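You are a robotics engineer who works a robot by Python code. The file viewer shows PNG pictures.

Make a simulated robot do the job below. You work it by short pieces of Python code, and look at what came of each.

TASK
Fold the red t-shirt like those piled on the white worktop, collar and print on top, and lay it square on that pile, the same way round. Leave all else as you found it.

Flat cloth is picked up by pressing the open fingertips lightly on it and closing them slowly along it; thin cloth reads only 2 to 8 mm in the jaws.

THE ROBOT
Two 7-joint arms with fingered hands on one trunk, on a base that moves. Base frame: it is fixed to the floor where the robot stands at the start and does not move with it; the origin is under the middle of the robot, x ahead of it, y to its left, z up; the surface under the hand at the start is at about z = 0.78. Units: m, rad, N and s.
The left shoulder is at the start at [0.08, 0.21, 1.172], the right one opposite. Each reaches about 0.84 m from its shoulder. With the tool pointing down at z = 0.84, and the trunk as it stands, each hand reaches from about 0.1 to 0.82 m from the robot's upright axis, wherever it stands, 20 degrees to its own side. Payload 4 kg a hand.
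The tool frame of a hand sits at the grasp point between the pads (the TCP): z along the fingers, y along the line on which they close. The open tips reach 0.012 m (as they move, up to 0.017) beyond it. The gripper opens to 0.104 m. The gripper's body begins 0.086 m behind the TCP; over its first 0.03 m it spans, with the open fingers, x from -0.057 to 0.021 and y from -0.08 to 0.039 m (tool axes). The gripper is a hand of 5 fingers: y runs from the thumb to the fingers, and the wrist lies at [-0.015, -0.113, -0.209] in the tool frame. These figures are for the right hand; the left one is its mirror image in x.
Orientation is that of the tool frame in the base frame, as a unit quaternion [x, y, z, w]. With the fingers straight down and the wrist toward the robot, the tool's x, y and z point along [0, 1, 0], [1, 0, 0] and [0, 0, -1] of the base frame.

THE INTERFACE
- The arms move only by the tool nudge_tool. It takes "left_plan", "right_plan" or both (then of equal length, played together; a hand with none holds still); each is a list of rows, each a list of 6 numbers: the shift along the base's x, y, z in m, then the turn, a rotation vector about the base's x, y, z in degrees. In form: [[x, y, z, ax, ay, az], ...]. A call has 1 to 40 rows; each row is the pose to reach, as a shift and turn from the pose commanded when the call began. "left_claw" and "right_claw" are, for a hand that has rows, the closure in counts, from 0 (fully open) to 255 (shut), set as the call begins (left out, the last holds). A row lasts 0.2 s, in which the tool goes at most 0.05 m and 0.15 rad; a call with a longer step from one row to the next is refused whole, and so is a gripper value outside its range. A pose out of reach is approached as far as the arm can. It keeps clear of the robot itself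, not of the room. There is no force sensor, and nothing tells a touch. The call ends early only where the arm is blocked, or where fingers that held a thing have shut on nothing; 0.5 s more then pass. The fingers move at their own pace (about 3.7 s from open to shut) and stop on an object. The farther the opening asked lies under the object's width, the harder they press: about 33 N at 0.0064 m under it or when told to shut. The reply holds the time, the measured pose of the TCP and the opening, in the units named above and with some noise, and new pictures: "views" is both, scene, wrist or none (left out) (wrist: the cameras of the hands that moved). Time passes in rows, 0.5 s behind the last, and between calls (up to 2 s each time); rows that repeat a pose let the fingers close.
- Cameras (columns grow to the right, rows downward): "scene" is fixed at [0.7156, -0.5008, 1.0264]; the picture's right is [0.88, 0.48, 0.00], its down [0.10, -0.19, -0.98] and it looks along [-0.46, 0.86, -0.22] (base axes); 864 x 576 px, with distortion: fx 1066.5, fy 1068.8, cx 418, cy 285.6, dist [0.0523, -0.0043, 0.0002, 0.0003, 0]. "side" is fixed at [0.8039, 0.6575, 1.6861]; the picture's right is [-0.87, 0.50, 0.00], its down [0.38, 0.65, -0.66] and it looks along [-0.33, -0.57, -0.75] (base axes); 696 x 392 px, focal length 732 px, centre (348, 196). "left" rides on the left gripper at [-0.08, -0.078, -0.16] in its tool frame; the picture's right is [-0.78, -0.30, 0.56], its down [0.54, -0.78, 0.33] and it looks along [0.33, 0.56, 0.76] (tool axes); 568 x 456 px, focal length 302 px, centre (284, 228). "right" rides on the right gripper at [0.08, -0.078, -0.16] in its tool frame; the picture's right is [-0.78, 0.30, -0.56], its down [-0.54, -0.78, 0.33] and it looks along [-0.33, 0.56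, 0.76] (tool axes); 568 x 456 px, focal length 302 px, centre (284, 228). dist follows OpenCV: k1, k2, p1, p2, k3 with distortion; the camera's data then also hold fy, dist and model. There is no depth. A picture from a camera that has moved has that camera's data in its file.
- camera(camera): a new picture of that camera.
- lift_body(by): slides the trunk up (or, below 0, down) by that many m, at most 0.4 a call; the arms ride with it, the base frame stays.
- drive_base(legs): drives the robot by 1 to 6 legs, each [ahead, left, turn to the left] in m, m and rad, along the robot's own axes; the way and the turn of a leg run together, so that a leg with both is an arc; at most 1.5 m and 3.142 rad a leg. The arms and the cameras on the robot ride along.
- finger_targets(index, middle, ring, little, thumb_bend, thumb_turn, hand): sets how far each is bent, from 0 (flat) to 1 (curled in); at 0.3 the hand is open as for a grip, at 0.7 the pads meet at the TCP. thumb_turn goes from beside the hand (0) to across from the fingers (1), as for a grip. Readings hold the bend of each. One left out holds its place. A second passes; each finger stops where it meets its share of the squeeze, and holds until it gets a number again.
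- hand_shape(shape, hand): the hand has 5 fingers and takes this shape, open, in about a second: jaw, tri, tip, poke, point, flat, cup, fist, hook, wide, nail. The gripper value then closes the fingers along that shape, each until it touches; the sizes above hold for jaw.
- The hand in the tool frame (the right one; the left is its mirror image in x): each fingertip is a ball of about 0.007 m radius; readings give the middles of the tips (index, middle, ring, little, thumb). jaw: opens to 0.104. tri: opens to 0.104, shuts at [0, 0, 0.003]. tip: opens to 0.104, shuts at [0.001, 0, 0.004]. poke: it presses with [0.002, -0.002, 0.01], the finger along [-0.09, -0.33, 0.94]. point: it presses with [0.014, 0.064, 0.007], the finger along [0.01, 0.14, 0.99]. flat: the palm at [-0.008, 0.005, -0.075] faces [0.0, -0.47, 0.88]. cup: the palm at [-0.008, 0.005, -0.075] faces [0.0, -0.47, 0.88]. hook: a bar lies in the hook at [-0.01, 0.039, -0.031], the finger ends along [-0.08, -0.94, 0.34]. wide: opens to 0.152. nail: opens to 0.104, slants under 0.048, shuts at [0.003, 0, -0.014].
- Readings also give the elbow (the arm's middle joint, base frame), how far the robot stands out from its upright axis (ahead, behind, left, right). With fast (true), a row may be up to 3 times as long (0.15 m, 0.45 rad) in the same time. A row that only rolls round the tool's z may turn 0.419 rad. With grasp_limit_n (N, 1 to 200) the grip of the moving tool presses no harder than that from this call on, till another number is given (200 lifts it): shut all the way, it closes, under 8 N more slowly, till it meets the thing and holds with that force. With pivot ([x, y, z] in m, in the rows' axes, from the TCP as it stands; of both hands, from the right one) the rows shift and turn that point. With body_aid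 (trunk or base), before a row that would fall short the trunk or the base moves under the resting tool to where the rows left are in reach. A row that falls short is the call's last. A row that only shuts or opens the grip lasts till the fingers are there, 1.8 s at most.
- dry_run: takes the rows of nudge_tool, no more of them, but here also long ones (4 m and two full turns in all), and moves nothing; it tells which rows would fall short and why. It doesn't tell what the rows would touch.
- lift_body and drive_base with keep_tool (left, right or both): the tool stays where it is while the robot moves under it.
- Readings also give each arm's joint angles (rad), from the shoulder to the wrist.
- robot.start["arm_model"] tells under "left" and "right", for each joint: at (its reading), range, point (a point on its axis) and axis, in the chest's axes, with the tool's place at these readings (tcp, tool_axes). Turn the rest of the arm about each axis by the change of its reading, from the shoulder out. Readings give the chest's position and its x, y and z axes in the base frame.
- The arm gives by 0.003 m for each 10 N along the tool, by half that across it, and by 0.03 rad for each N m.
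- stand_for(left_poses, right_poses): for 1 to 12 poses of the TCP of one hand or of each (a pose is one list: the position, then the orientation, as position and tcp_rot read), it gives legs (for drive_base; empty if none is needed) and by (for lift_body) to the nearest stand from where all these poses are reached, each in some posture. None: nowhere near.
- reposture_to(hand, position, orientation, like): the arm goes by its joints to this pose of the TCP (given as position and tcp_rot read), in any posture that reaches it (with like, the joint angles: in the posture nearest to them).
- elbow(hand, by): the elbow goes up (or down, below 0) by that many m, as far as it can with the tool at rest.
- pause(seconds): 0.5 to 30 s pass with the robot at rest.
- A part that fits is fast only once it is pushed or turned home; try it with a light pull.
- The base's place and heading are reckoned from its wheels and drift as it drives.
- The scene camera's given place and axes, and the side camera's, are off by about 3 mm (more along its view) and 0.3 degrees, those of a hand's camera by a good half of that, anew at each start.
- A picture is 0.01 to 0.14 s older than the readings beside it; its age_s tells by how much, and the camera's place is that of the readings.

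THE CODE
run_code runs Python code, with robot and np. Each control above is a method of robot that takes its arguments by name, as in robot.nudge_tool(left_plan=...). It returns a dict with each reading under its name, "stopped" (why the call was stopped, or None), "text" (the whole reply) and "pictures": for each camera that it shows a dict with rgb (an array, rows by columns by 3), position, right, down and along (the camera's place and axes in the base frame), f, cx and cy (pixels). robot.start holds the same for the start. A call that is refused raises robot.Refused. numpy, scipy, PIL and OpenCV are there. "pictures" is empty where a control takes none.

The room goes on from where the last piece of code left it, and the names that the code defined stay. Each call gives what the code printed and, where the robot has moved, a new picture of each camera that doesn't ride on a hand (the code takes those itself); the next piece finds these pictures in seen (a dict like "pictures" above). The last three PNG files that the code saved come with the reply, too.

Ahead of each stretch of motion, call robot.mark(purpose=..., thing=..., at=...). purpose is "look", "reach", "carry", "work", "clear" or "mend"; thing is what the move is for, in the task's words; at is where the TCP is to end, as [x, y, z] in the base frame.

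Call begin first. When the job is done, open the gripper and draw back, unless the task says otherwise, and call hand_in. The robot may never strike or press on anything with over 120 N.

Request:
begin()

```text
The code runs in /workdir/runs/start0.
clock: 0.0
left_position: [0.4273, 0.2745, 0.9529]
left_tcp_rot: [0.706, 0.708, -0.002, -0.001]
left_grip_width: 0.1037
left_shape: jaw
left_bend: [0.3, 0.3, 0.3, 0.3, 0.3, 0.97]
left_fingertips: [[-0.0062, 0.0584, 0.0033], [0.0106, 0.0587, 0.0032], [0.0281, 0.0598, -0.0004], [0.043, 0.057, -0.0188], [0.0, -0.0588, 0.0018]]
left_joint angles: [1.23, 0.799, -1.093, 2.169, 0.709, -1.716, 0.393]
left_elbow: [0.133, 0.413, 0.956]
right_position: [0.5492, -0.0828, 0.9463]
right_tcp_rot: [0.708, 0.707, 0.0, 0.0]
right_grip_width: 0.1037
right_shape: jaw
right_bend: [0.3, 0.3, 0.3, 0.3, 0.3, 0.97]
right_fingertips: [[0.0061, 0.0583, 0.0034], [-0.0113, 0.0588, 0.0047], [-0.028, 0.0593, -0.0001], [-0.0429, 0.0567, -0.0194], [0.0004, -0.0585, 0.0021]]
right_joint angles: [-0.185, 0.695, -0.162, 1.681, -0.103, -1.752, 0.293]
right_elbow: [0.255, -0.181, 0.929]
trunk travel left (down, up): [-0.547, 0.293]
robot x, y, heading: [0.001, 0.0017, -0.001]
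stands out: [0.62, 0.27, 0.49, 0.28]
chest position: [0.0027, 0.001, 1.1717]
chest axes: [[1.0, 0.0, -0.0023], [0.0, 1.0, -0.0009], [0.0023, 0.0009, 1.0]]
at 0 s; pictures: scene, side
```

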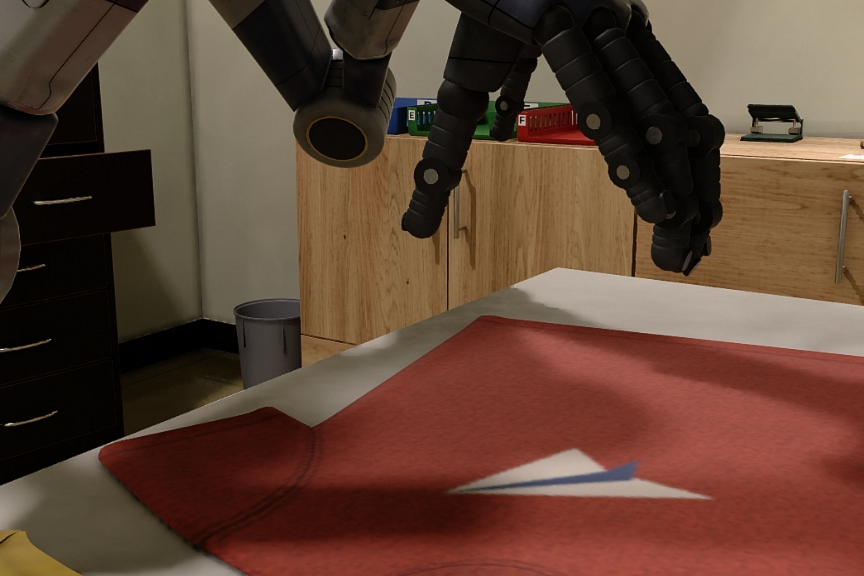

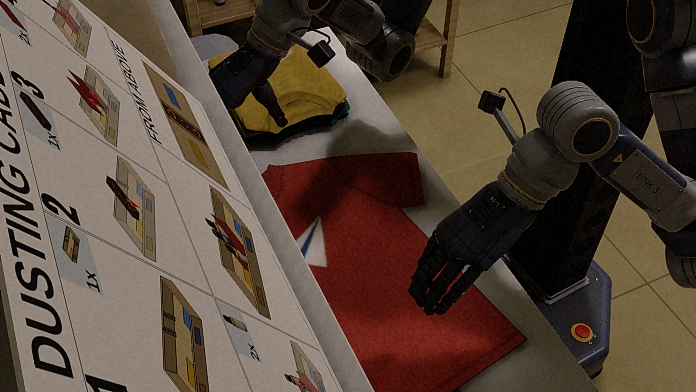

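```python
from PIL import Image
import json
print(robot.start.keys())
print(json.dumps(robot.start['arm_model'], default=str))
pics={}
for c in ['scene','side','left','right']:
    r=robot.camera(camera=c)
    p=r['pictures'][c]; pics[c]=p
    print(c,{k:v for k,v in p.items() if k!='rgb'})
def save(p,name,s=2):
    im=Image.fromarray(p['rgb']); im=im.resize((int(im.width*s),int(im.height*s)),Image.LANCZOS); im.save(name)
save(pics['side'],'side.png');save(pics['left'],'left.png');save(pics['right'],'right.png')
```

```text
dict_keys(['stopped', 'text', 'clock', 'left_position', 'left_tcp_rot', 'left_grip_width', 'left_shape', 'left_bend', 'left_fingertips', 'left_joint angles', 'left_elbow', 'right_position', 'right_tcp_rot', 'right_grip_width', 'right_shape', 'right_bend', 'right_fingertips', 'right_joint angles', 'right_elbow', 'trunk travel left (down, up)', 'robot x, y, heading', 'stands out', 'chest position', 'chest axes', 'pictures', 'arm_model'])
{"left": {"at": [1.23028, 0.79901, -1.09223, 2.17014, 0.70913, -1.71601, 0.39218], "range": [[-1.8675, 1.8675], [-1.15192, 2.16421], [-2.56563, 2.56563], [0.03491, 2.56563], [-2.86234, 2.86234], [-2.00713, 2.00713], [-3.00197, 3.00197]], "point": [[0.0771, 0.2089, 0.0705], [0.0773, 0.209, 0.0005], [0.099, 0.2698, -0.0622], [0.1307, 0.4117, -0.2151], [0.1778, 0.3643, -0.1433], [0.3089, 0.2875, -0.0072], [0.3512, 0.2877, -0.063]], "axis": [[-0.0023, -0.0009, 1.0], [0.9426, -0.3339, 0.0019], [-0.2409, -0.6761, 0.6963], [0.2288, -0.7367, -0.6363], [-0.6429, 0.3764, -0.6671], [-0.3023, -0.9249, -0.2305], [-0.6032, -0.0016, 0.7976]], "slides": [false, false, false, false, false, false, false], "tcp": [0.4228, 0.2728, -0.2162], "tool_axes": [[-0.0027, 1.0, -0.0001], [1.0, 0.0027, 0.0018], [0.0018, -0.0001, -1.0]]}, "right": {"at":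 [-0.18553, 0.69534, -0.16162, 1.68075, -0.10332, -1.75266, 0.29304], "range": [[-1.8675, 1.8675], [-1.15192, 2.16421], [-2.56563, 2.56563], [0.03491, 2.56563], [-2.86234, 2.86234], [-2.00713, 2.00713], [-3.00197, 3.00197]], "point": [[0.0771, -0.2111, 0.0701], [0.0773, -0.211, 0.0001], [0.1341, -0.2003, -0.0689], [0.2524, -0.1813, -0.2425], [0.2998, -0.1572, -0.16], [0.4303, -0.0996, -0.0143], [0.4727, -0.0995, -0.07]], "axis": [[0.0023, 0.0009, -1.0], [0.1844, -0.9828, -0.0004], [0.6315, 0.1188, -0.7662], [0.3033, -0.9473, 0.103], [0.64, 0.2826, 0.7145], [0.2288, -0.9578, 0.1739], [0.6056, 0.0002, -0.7957]], "slides": [false, false, false, false, false, false, false], "tcp": [0.5448, -0.0844, -0.2229], "tool_axes": [[0.0011, 1.0, 0.0011], [1.0, -0.0011, 0.0048], [0.0048, 0.0011, -1.0]]}}
scene {'position': array([ 0.7156, -0.5008,  1.0264]), 'right': array([0.8794, 0.476 , 0.    ]), 'down': array([ 0.1043, -0.1926, -0.9757]), 'along': array([-0.4644,  0.8581, -0.2191]), 'f': 1066.5, 'cx': 418.0, 'cy': 285.6, 'fy': 1068.8, 'dist': array([ 0.0523, -0.0043,  0.0002,  0.0003,  0.    ]), 'model': 'radial', 'age_s': 0.079}
side {'position': array([0.8039, 0.6575, 1.6861]), 'right': array([-0.8655,  0.5009,  0.    ]), 'down': array([ 0.3752,  0.6482, -0.6626]), 'along': array([-0.3319, -0.5735, -0.749 ]), 'f': 731.5, 'cx': 348.0, 'cy': 196.0, 'age_s': 0.072}
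left {'position': array([0.3502, 0.1933, 1.1134]), 'right': array([-0.2973, -0.7775, -0.5542]), 'down': array([-0.7796,  0.5327, -0.3292]), 'along': array([ 0.5513,  0.3341, -0.7645]), 'f': 301.5, 'cx': 284.0, 'cy': 228.0, 'age_s': 0.088}
right {'position': array([ 0.4719, -0.0025,  1.1062]), 'right': array([ 0.2957, -0.7765,  0.5565]), 'down': array([-0.7784, -0.5336, -0.3309]), 'along': array([ 0.5538, -0.3353, -0.7621]), 'f': 301.5, 'cx': 284.0, 'cy': 228.0, 'age_s': 0.071}
at 0 s; pictures: side.png, left.png, right.png
```

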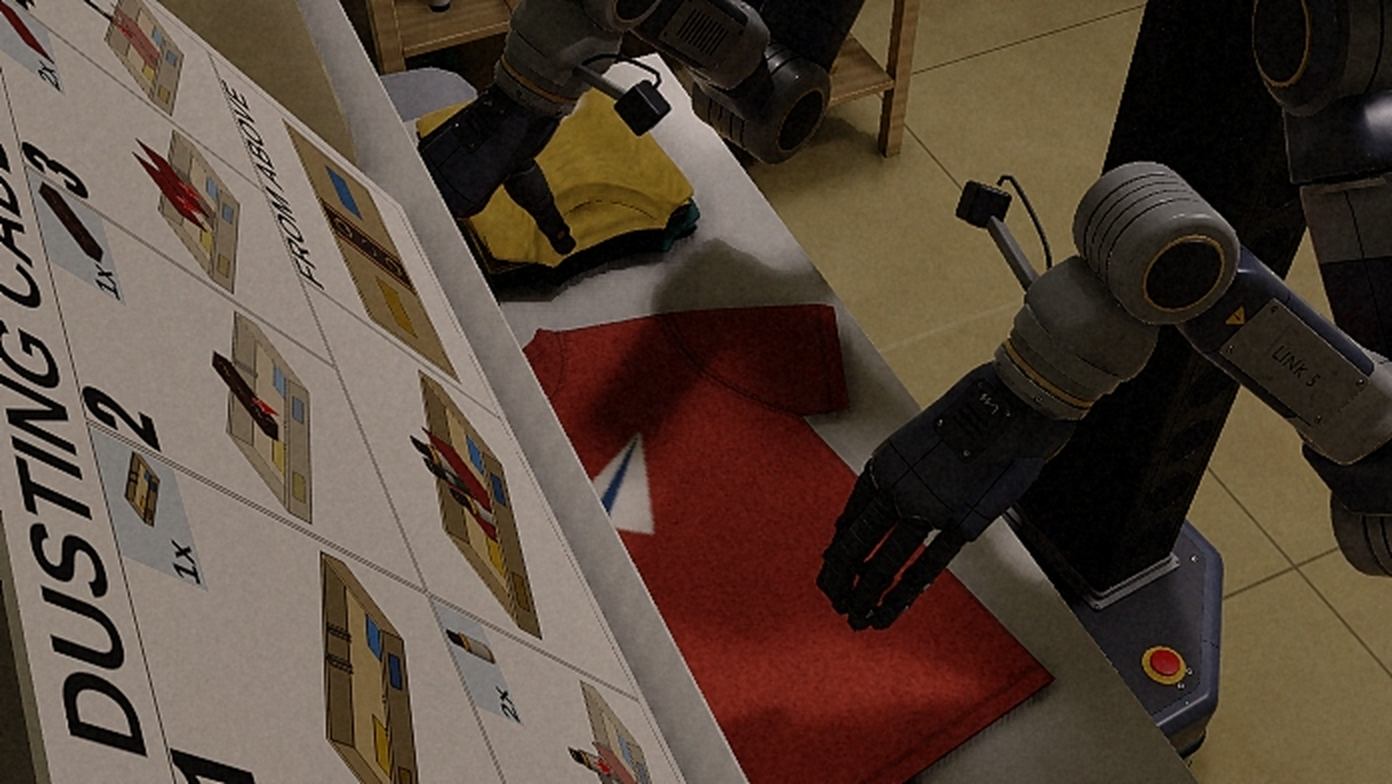

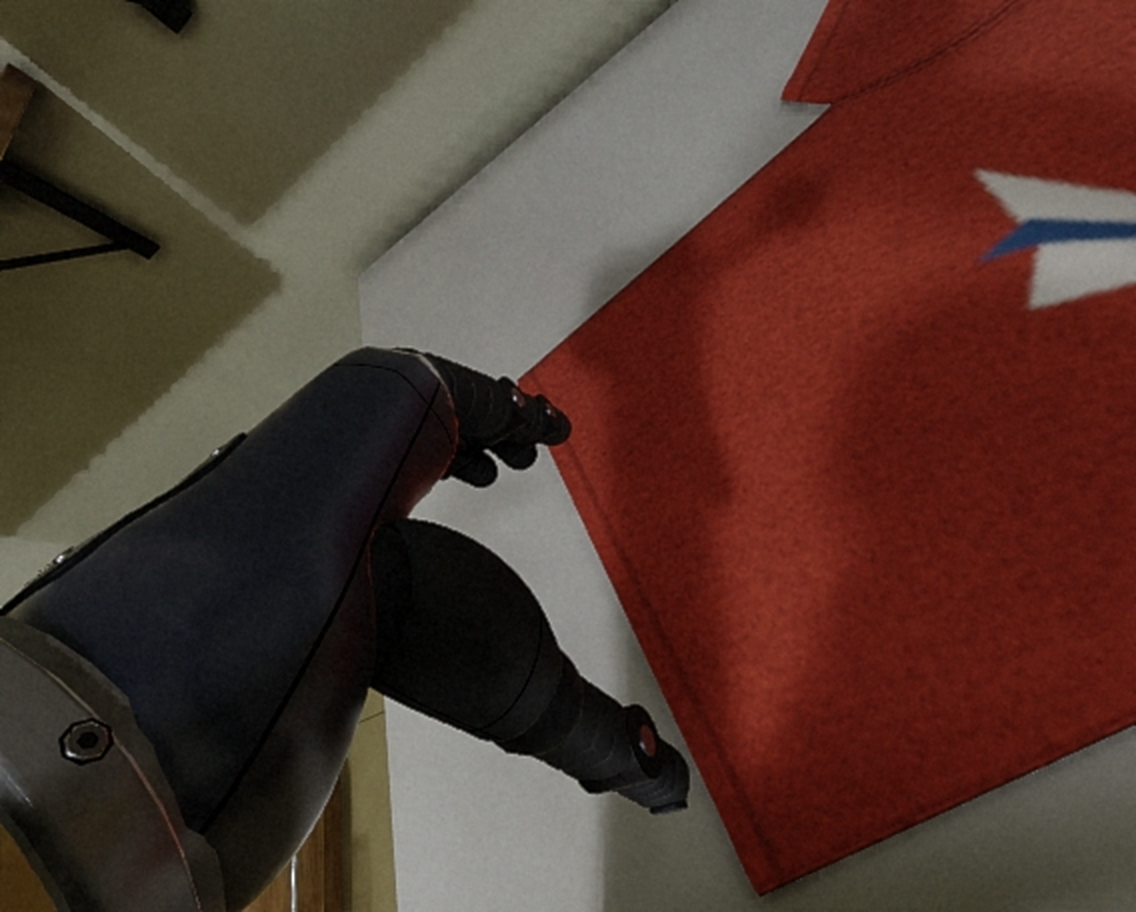

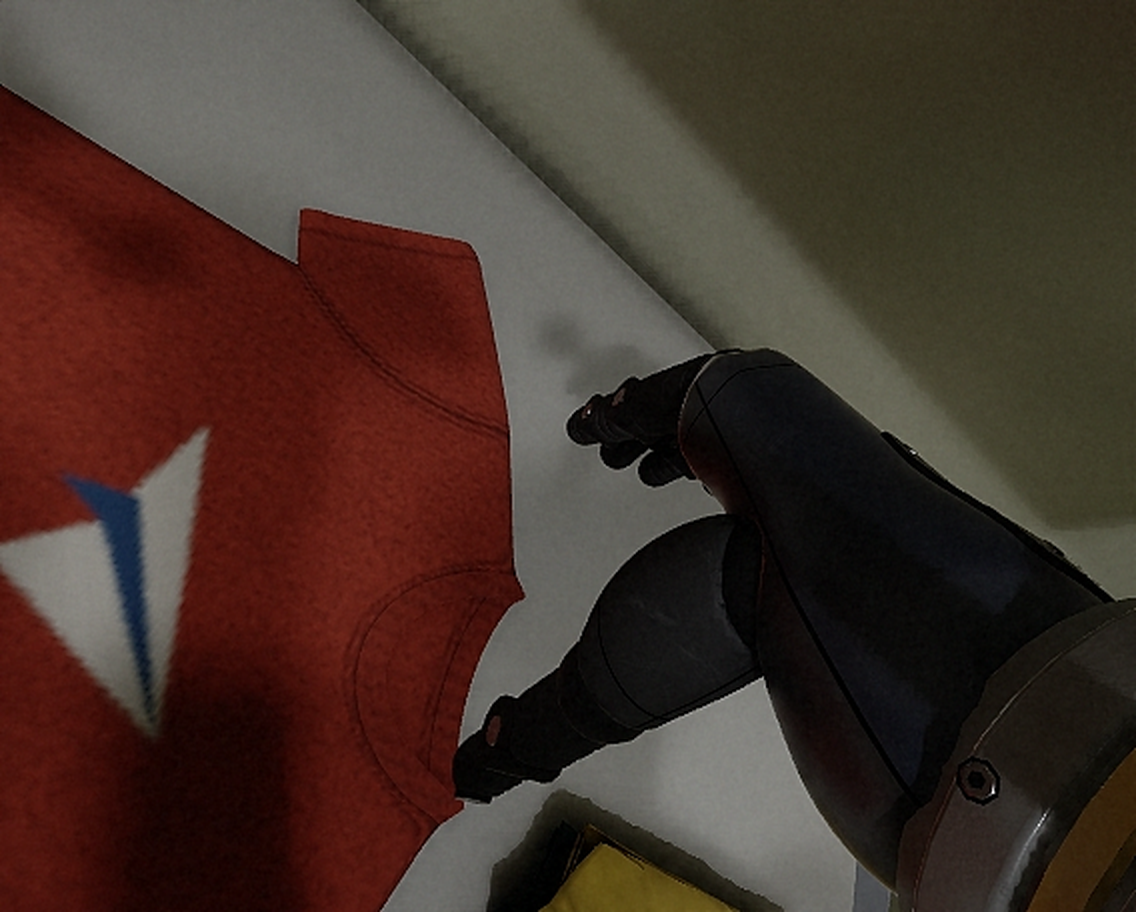

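```python
import cv2
from PIL import ImageDraw
def proj(p,P):
    P=np.asarray(P,float); d=P-p['position']
    x=d@p['right']; y=d@p['down']; z=d@p['along']
    x=x/z;y=y/z
    if 'dist' in p:
        k1,k2,p1,p2,k3=p['dist']; r2=x*x+y*y; k=1+k1*r2+k2*r2**2+k3*r2**3
        x,y=x*k+2*p1*x*y+p2*(r2+2*x*x), y*k+p1*(r2+2*y*y)+2*p2*x*y
    u=p['cx']+p['f']*x; v=p['cy']+p.get('fy',p['f'])*y
    return np.where(z>0.02,u,-1e4),np.where(z>0.02,v,-1e4)
def ray(p,u,v):
    x=(u-p['cx'])/p['f']; y=(v-p['cy'])/p.get('fy',p['f'])
    if 'dist' in p:
        K=np.array([[p['f'],0,p['cx']],[0,p['fy'],p['cy']],[0,0,1]])
        x,y=cv2.undistortPoints(np.array([[[u,v]]],float),K,np.array(p['dist'])).ravel()
    d=x*p['right']+y*p['down']+p['along']; return d/np.linalg.norm(d)
def hit(p,u,v,z=0.78):
    d=ray(p,u,v); return p['position']+d*(z-p['position'][2])/d[2]
def tri(*obs):
    A=np.zeros((3,3));b=np.zeros(3)
    for p,u,v in obs:
        d=ray(p,u,v);M=np.eye(3)-np.outer(d,d);A+=M;b+=M@p['position']
    X=np.linalg.solve(A,b)
    return X,[float(np.linalg.norm(np.cross(X-p['position'],ray(p,u,v)))) for p,u,v in obs]
def ortho(p,z=0.78,xr=(0.1,1.0),yr=(-0.8,0.6),s=1000,grid=True,gain=1.0):
    # picture up = +x, picture left = +y
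    W=int((yr[1]-yr[0])*s);H=int((xr[1]-xr[0])*s)
    Y,X=np.meshgrid(yr[1]-np.arange(W)/s, xr[1]-np.arange(H)/s)
    u,v=proj(p,np.stack([X,Y,np.full_like(X,z)],-1))
    im=cv2.remap(p['rgb'],u.astype('f4'),v.astype('f4'),cv2.INTER_CUBIC)
    im=(255*np.clip(im/255.*gain,0,1)**0.75).astype('u1')
    im=Image.fromarray(im)
    if grid:
        d=ImageDraw.Draw(im,'RGBA')
        for x in np.arange(np.ceil(xr[0]*10)/10,xr[1],0.1):
            d.line([(0,(xr[1]-x)*s),(W,(xr[1]-x)*s)],fill=(0,255,255,90)); d.text((2,(xr[1]-x)*s),'%.1f'%x,fill=(0,255,255,255))
        for y in np.arange(np.ceil(yr[0]*10)/10,yr[1],0.1):
            d.line([((yr[1]-y)*s,0),((yr[1]-y)*s,H)],fill=(0,255,255,90)); d.text(((yr[1]-y)*s+2,2),'%.1f'%y,fill=(0,255,255,255))
    return im
print(tri((pics['side'],1053/2,679/2),(pics['left'],762/2,893/2),(pics['scene'],483,316)))
print(tri((pics['left'],783/2,99/2),(pics['right'],302/2,209/2)))
print(tri((pics['side'],848/2,409/2),(pics['scene'],272,407)))
print(tri((pics['side'],639/2,433/2),(pics['scene'],447,492),(pics['right'],154/2,738/2)))
ortho(pics['side']).save('o1.png');ortho(pics['left']).save('o2.png');ortho(pics['right']).save('o3.png')
```

```text
(array([0.32600559, 0.32619184, 0.79211745]), [0.0015652851436592868, 0.007378323305412632, 0.006651656781557818])
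(array([0.74763372, 0.08107217, 0.77949221]), [0.0019130004167860622, 0.0019130004167859337])
(array([0.30870218, 0.04863709, 0.79088605]), [0.0012269795588129818, 0.0012269795588130989])
(array([ 0.46884926, -0.01441481,  0.78896615]), [0.0011272424098973314, 0.0013872695681913375, 0.000740502873726901])
at 0 s; pictures: o1.png, o2.png, o3.png
```

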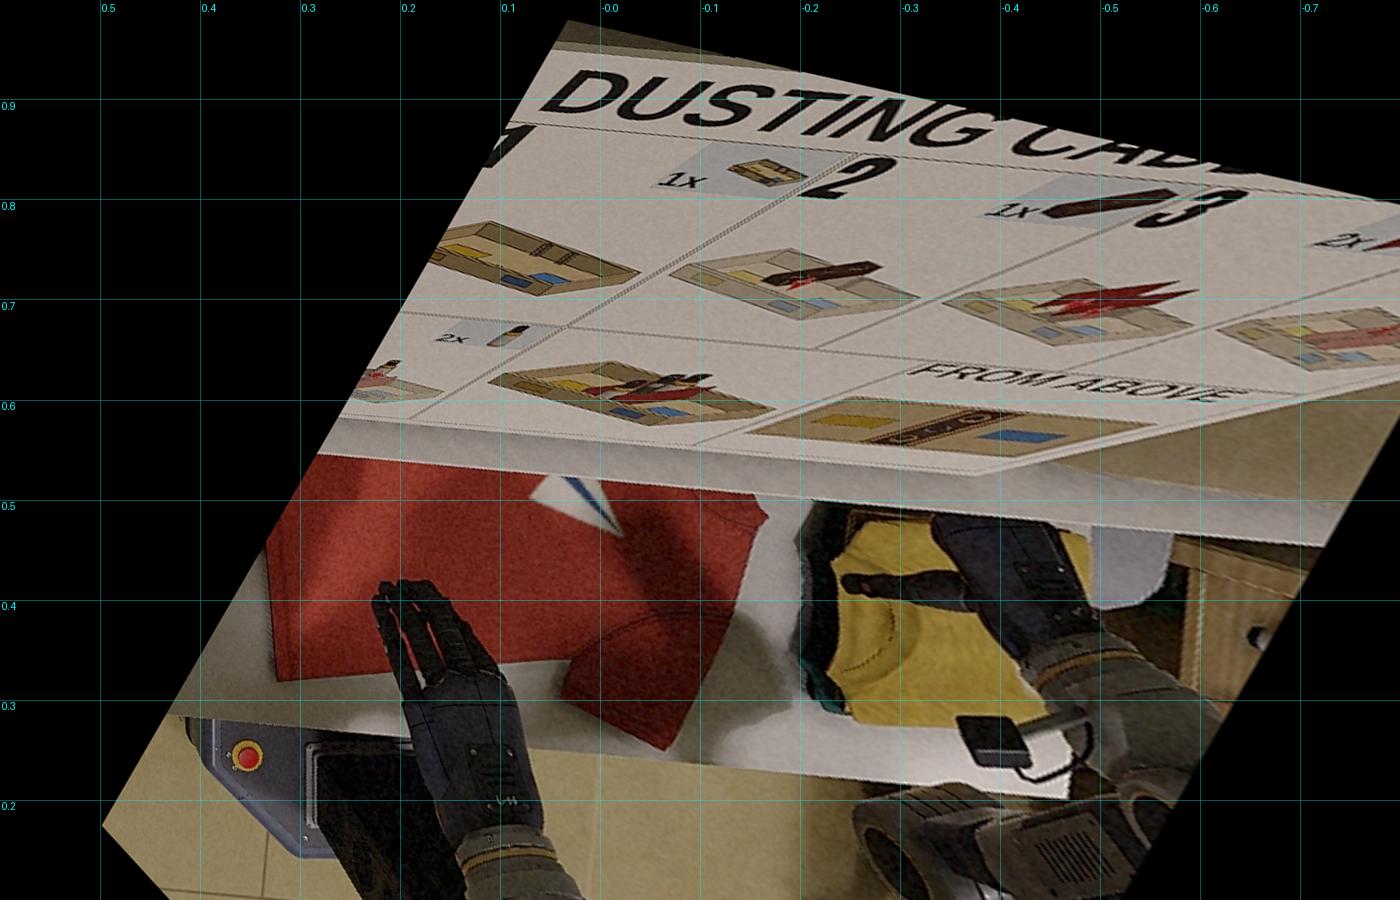

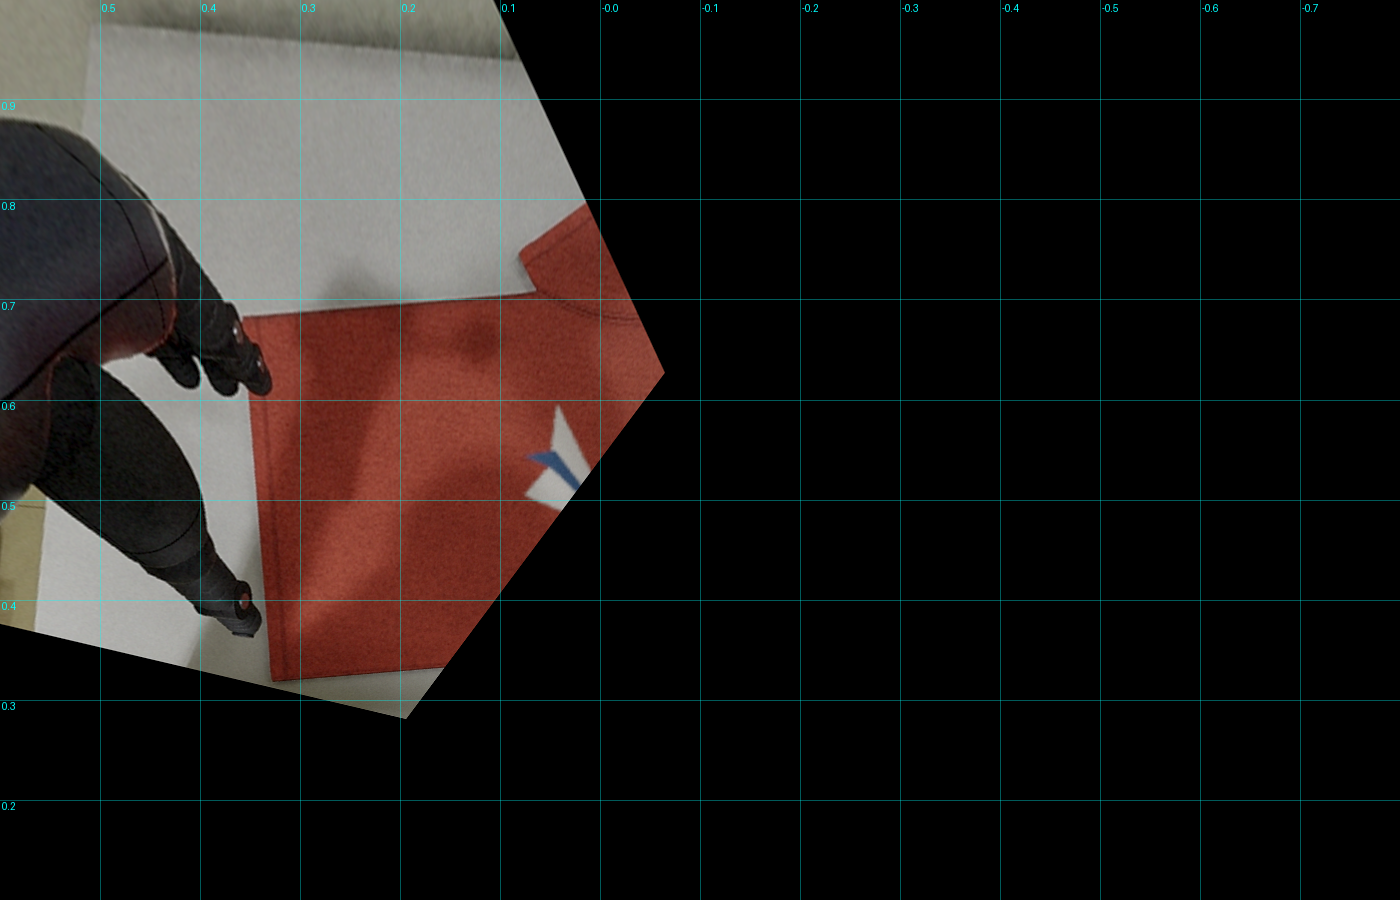

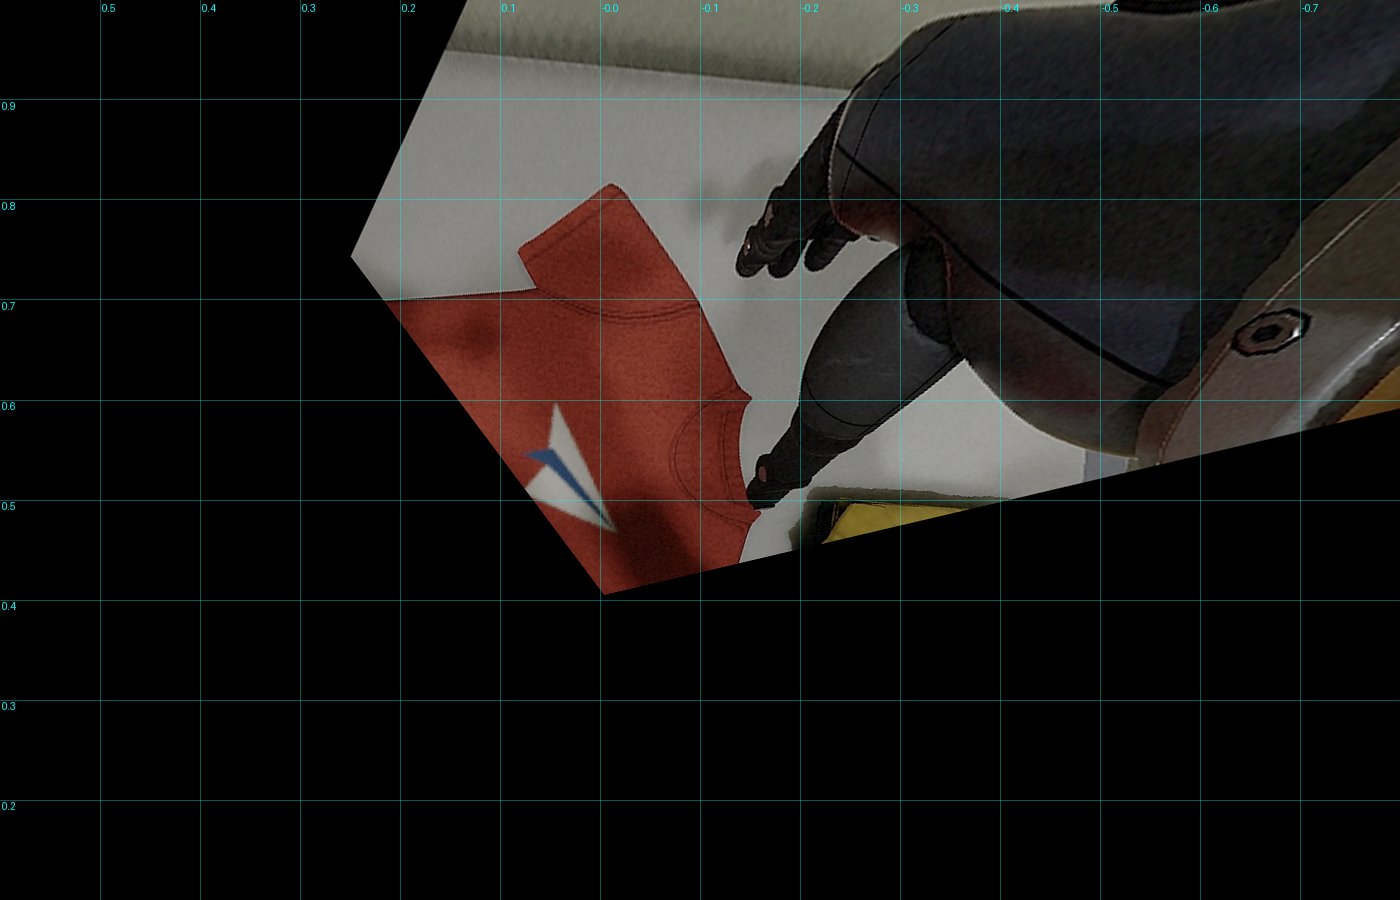

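```python
ps=pics['side']
def planeN(p,a,b): 
    n=np.cross(ray(p,a[0]/2,a[1]/2),ray(p,b[0]/2,b[1]/2)); return n/np.linalg.norm(n)
# poster verticals
n1=planeN(ps,(100,423),(638,700)); n2=planeN(ps,(40,140),(500,418)); n3=planeN(ps,(190,52),(346,178))
for a,b in [(n1,n2),(n1,n3),(n2,n3)]:
    d=np.cross(a,b);print(d/np.linalg.norm(d))
h1=planeN(ps,(300,0),(745,780)); h2=planeN(ps,(215,85),(590,780))
d=np.cross(h1,h2);print('h',d/np.linalg.norm(d))
def bright(p,name,s=2,g=0.55,box=None):
    im=Image.fromarray((255*(p['rgb']/255.)**g).astype('u1'))
    if box: im=im.crop(box)
    im=im.resize((int(im.width*s),int(im.height*s)),Image.LANCZOS); im.save(name)
bright(ps,'a.png',4,box=(150,0,450,200))
bright(pics['left'],'b.png',2)
bright(pics['scene'],'c.png',1.5)
```

```text
[-0.60681833  0.39652276 -0.68886952]
[-0.51175668  0.07711511 -0.85566253]
[-0.43063787 -0.26559979 -0.86255886]
h [ 0.0377656  -0.9356252   0.35096902]
at 0 s; pictures: a.png, b.png, c.png
```

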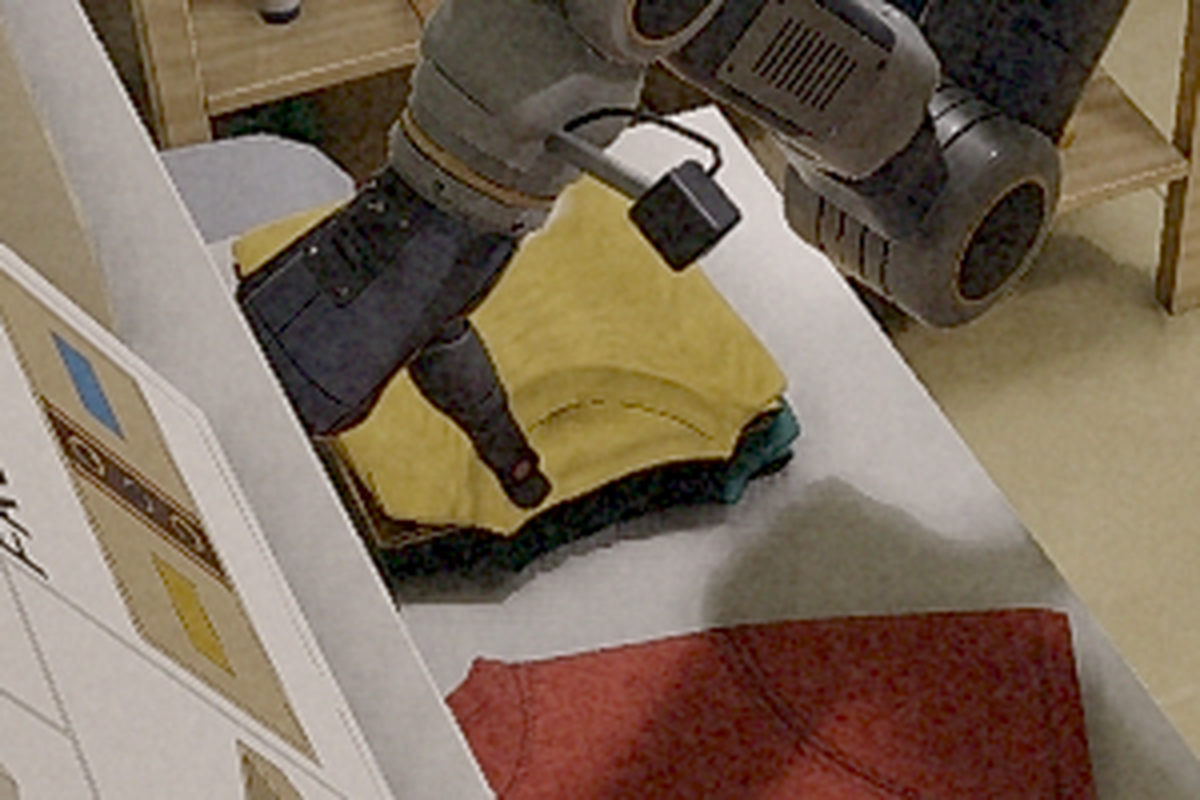

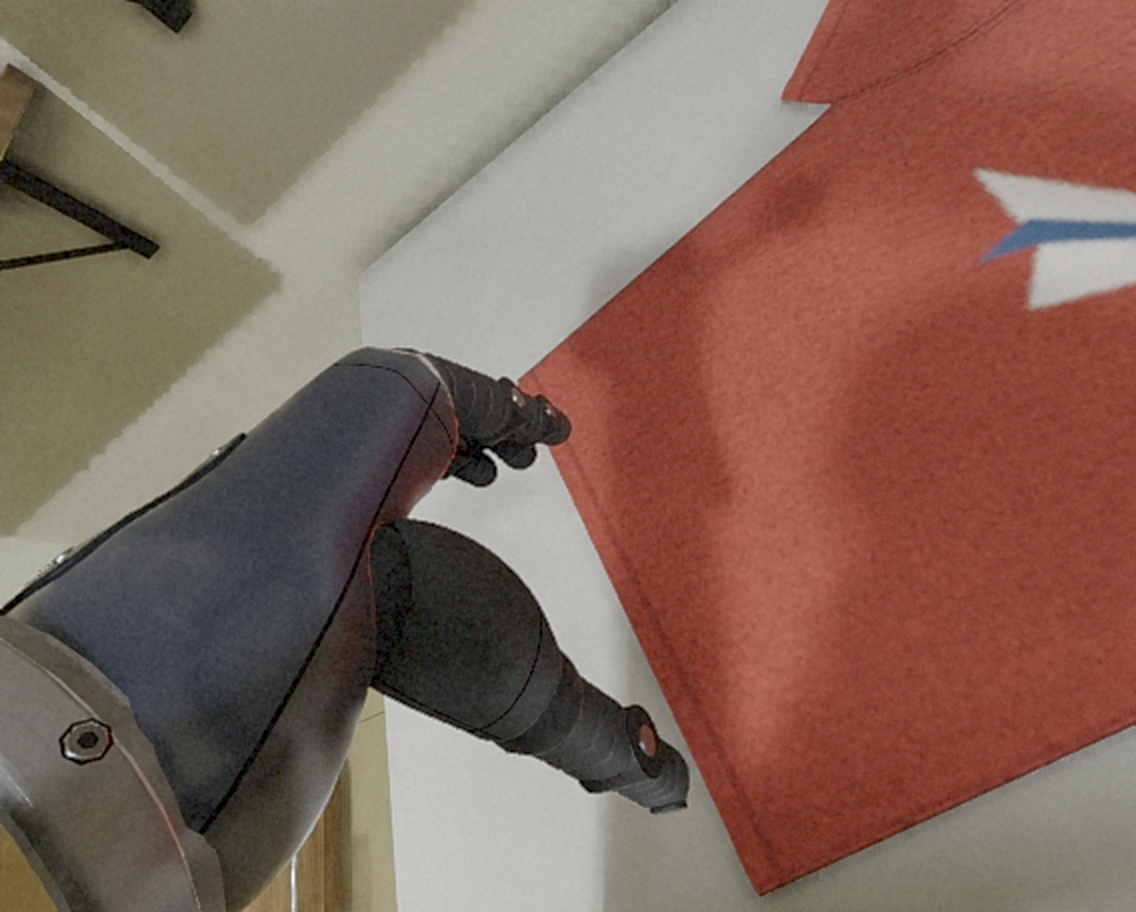

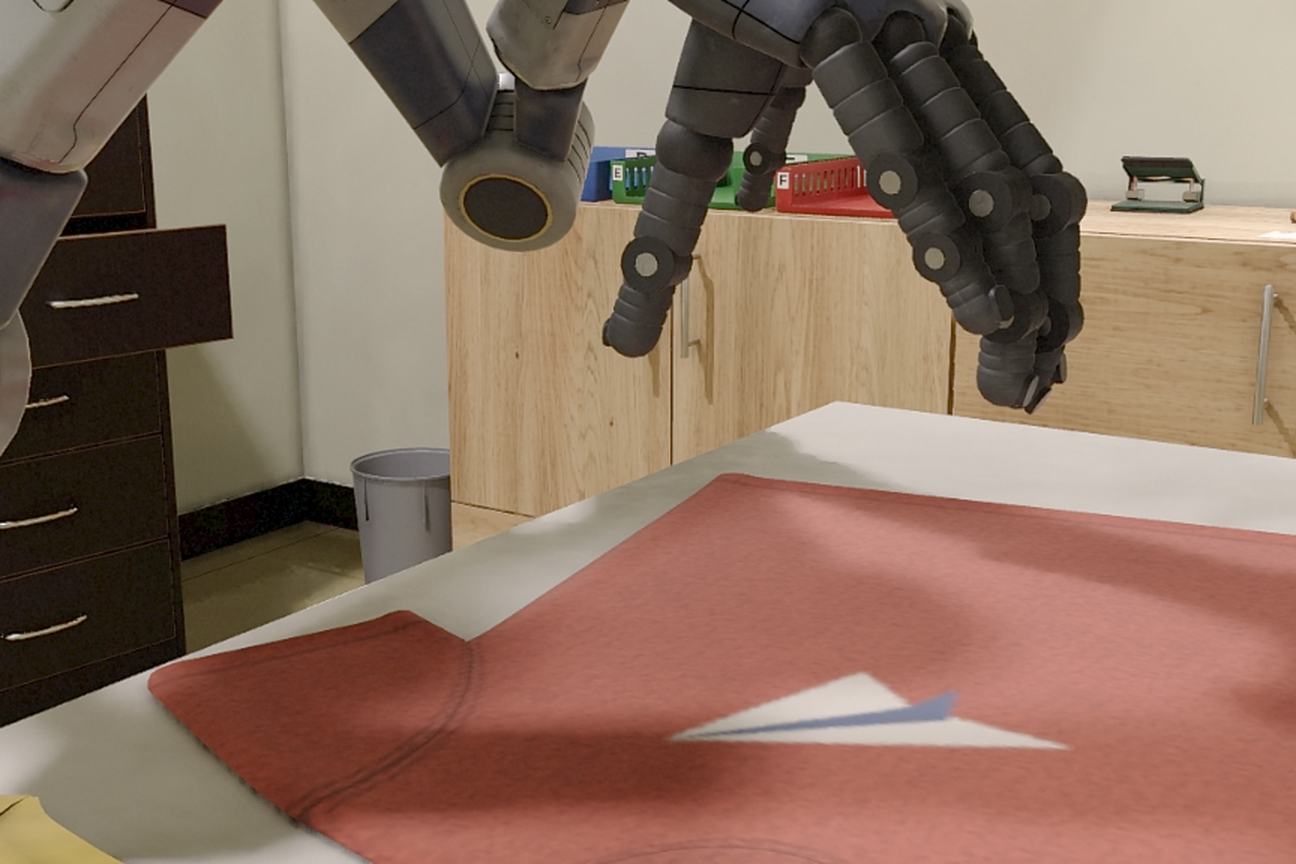

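```python
def grab(c,n=4):
    acc=None
    for i in range(n):
        p=robot.camera(camera=c)['pictures'][c]
        acc=p['rgb'].astype(float) if acc is None else acc+p['rgb']
    p=dict(p); p['rgb']=(acc/n).round().astype('u1'); return p
for c in pics: pics[c]=grab(c,6)
ps=pics['side']
# bracket foot on wall
def hitplane(p,u,v,n,c):
    d=ray(p,u,v); n=np.array(n); return p['position']+d*(c-n@p['position'])/(n@d)
print('bracket',hitplane(pics['left'],92,13,[0.996,-0.087,0],0.925), 'other shelf',hitplane(pics['left'],77,125,[0.996,-0.087,0],0.925),hitplane(pics['left'],3,82,[0.996,-0.087,0],0.925))
bright(ps,'a.png',7,box=(195,20,365,160))
bright(pics['right'],'b.png',6,box=(210,370,400,456),g=0.45)
bright(pics['scene'],'c.png',6,box=(0,490,160,576))
```

```text
bracket [0.96418681 0.40609269 1.02966496] other shelf [0.98268838 0.6179038  0.94530873] [0.98226172 0.61301929 1.06697783]
at 0 s; pictures: a.png, b.png, c.png
```

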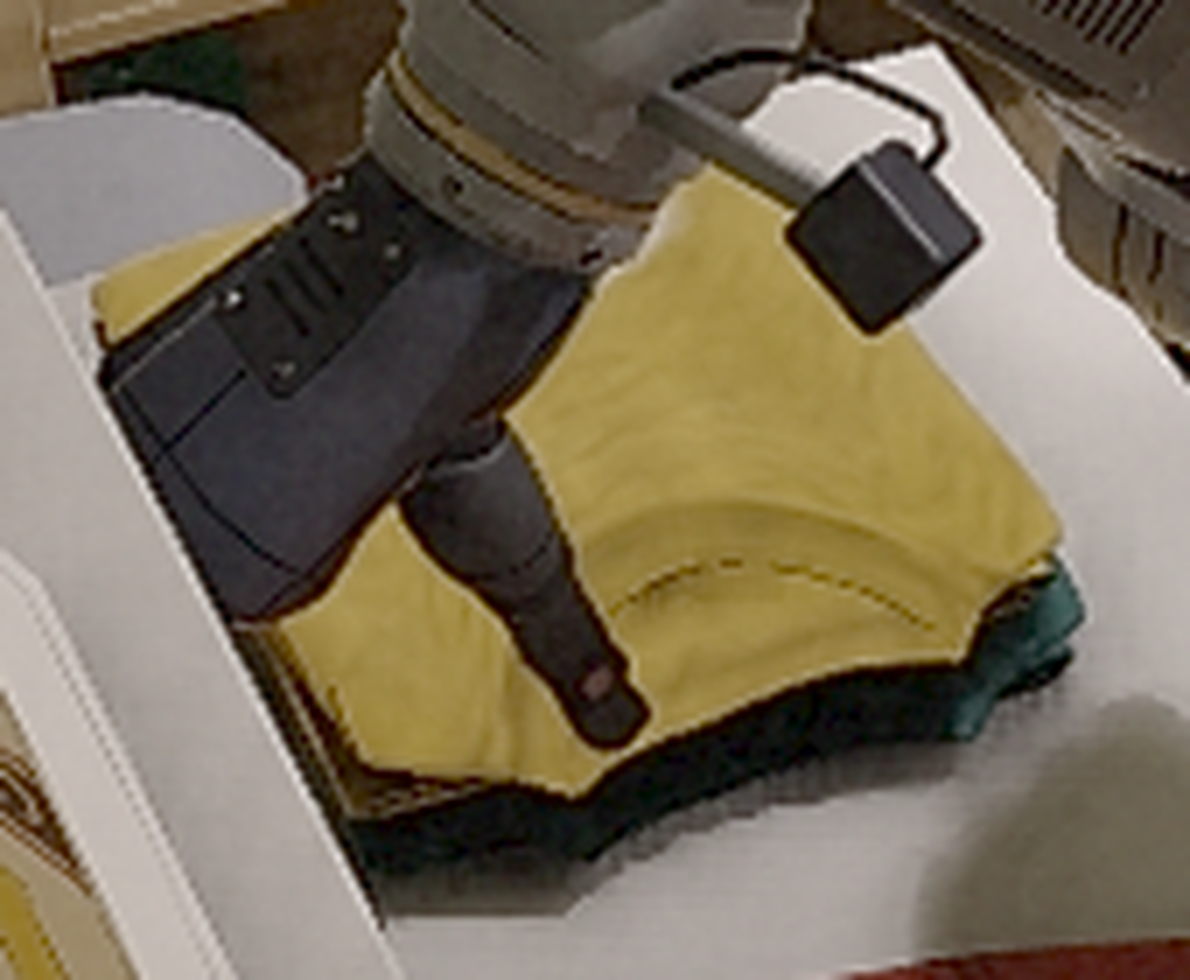

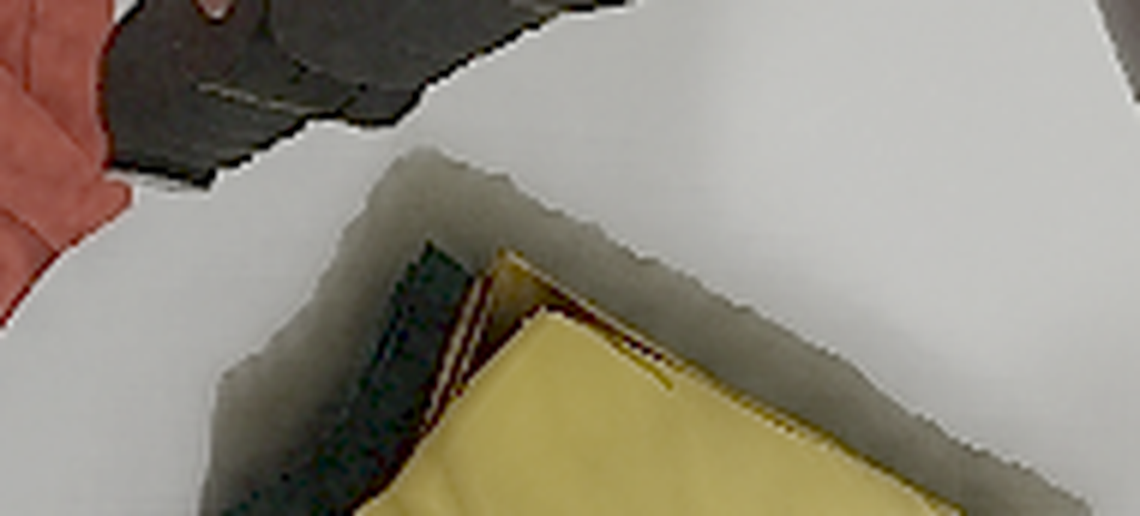

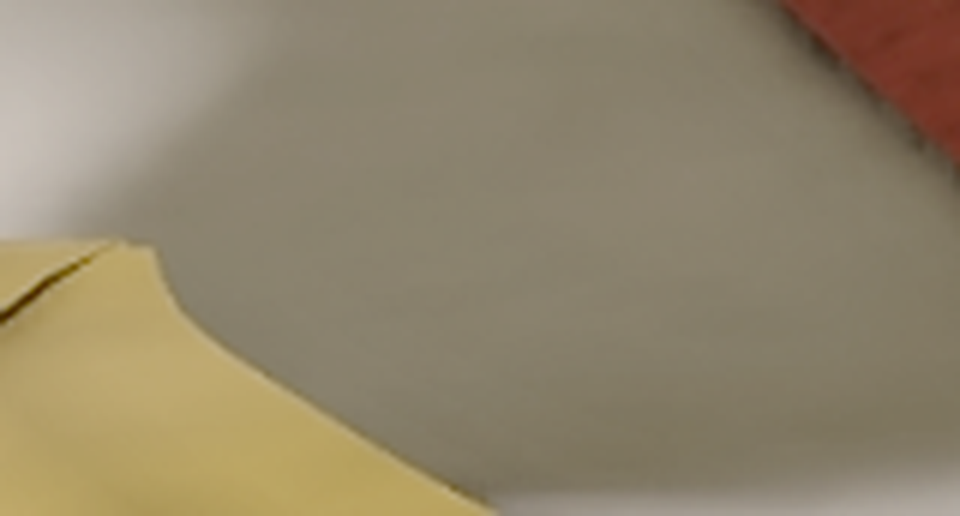

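```python
S=lambda u,v:(ps,195+u/7-0.5,20+v/7-0.5)
R=lambda u,v:(pics['right'],210+u/6-0.5,370+v/6-0.5)
C=lambda u,v:(pics['scene'],u/6-0.5,490+v/6-0.5)
print('far shoulder',tri(S(362,765),R(545,310)))
print('far hem',tri(S(352,815),R(505,250)))
print('near collar tip',tri(S(965,660),C(155,250)))
for z in (0.82,0.83,0.84):
    print(z,[hit(*S(*q),z)[:2].round(3).tolist() for q in [(362,765),(578,795),(965,660),(1060,535),(95,290),(300,205)]])
wall=([0.996,-0.087,0],0.925)
for q in [(282,275),(250,222),(0,50),(470,0),(360,272),(680,0)]: print(q,hitplane(pics['left'],q[0]/2,q[1]/2,*wall).round(3))
for q in [(575,0),(1050,525),(1136,510),(360,0),(715,345)]: print(q,hitplane(pics['right'],q[0]/2,q[1]/2,*wall).round(3))
bright(pics['left'],'a.png',5,box=(0,0,220,170),g=0.5)
o=np.array(ortho(ps,z=0.83,xr=(0.2,0.6),yr=(-0.55,-0.1),s=2000)); Image.fromarray(o).save('b.png')
```

```text
far shoulder (array([ 0.49446718, -0.22195505,  0.82186295]), [0.0024652470750391926, 0.0024652470750392706])
far hem (array([ 0.50090208, -0.21704836,  0.81272716]), [0.0018838646066476601, 0.0018838646066477397])
near collar tip (array([ 0.34556837, -0.19086006,  0.81364433]), [0.0015325213110158103, 0.0015325213110157544])
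0.82 [[0.494, -0.227], [0.453, -0.191], [0.347, -0.186], [0.303, -0.215], [0.478, -0.433], [0.415, -0.439]]
0.83 [[0.498, -0.217], [0.457, -0.181], [0.353, -0.176], [0.309, -0.205], [0.482, -0.42], [0.419, -0.427]]
0.84 [[0.501, -0.207], [0.461, -0.171], [0.358, -0.167], [0.315, -0.195], [0.486, -0.408], [0.424, -0.414]]
(282, 275) [0.978 0.561 0.841]
(250, 222) [0.975 0.525 0.901]
(0, 50) [0.974 0.519 1.104]
(470, 0) [0.948 0.222 0.899]
(360, 272) [0.972 0.5   0.783]
(680, 0) [0.936 0.078 0.78 ]
(575, 0) [0.931 0.021 0.904]
(1050, 525) [ 0.877 -0.59   0.901]
(1136, 510) [ 0.877 -0.594  0.964]
(360, 0) [0.942 0.149 0.788]
(715, 345) [ 0.907 -0.244  0.786]
at 0 s; pictures: a.png, b.png
```

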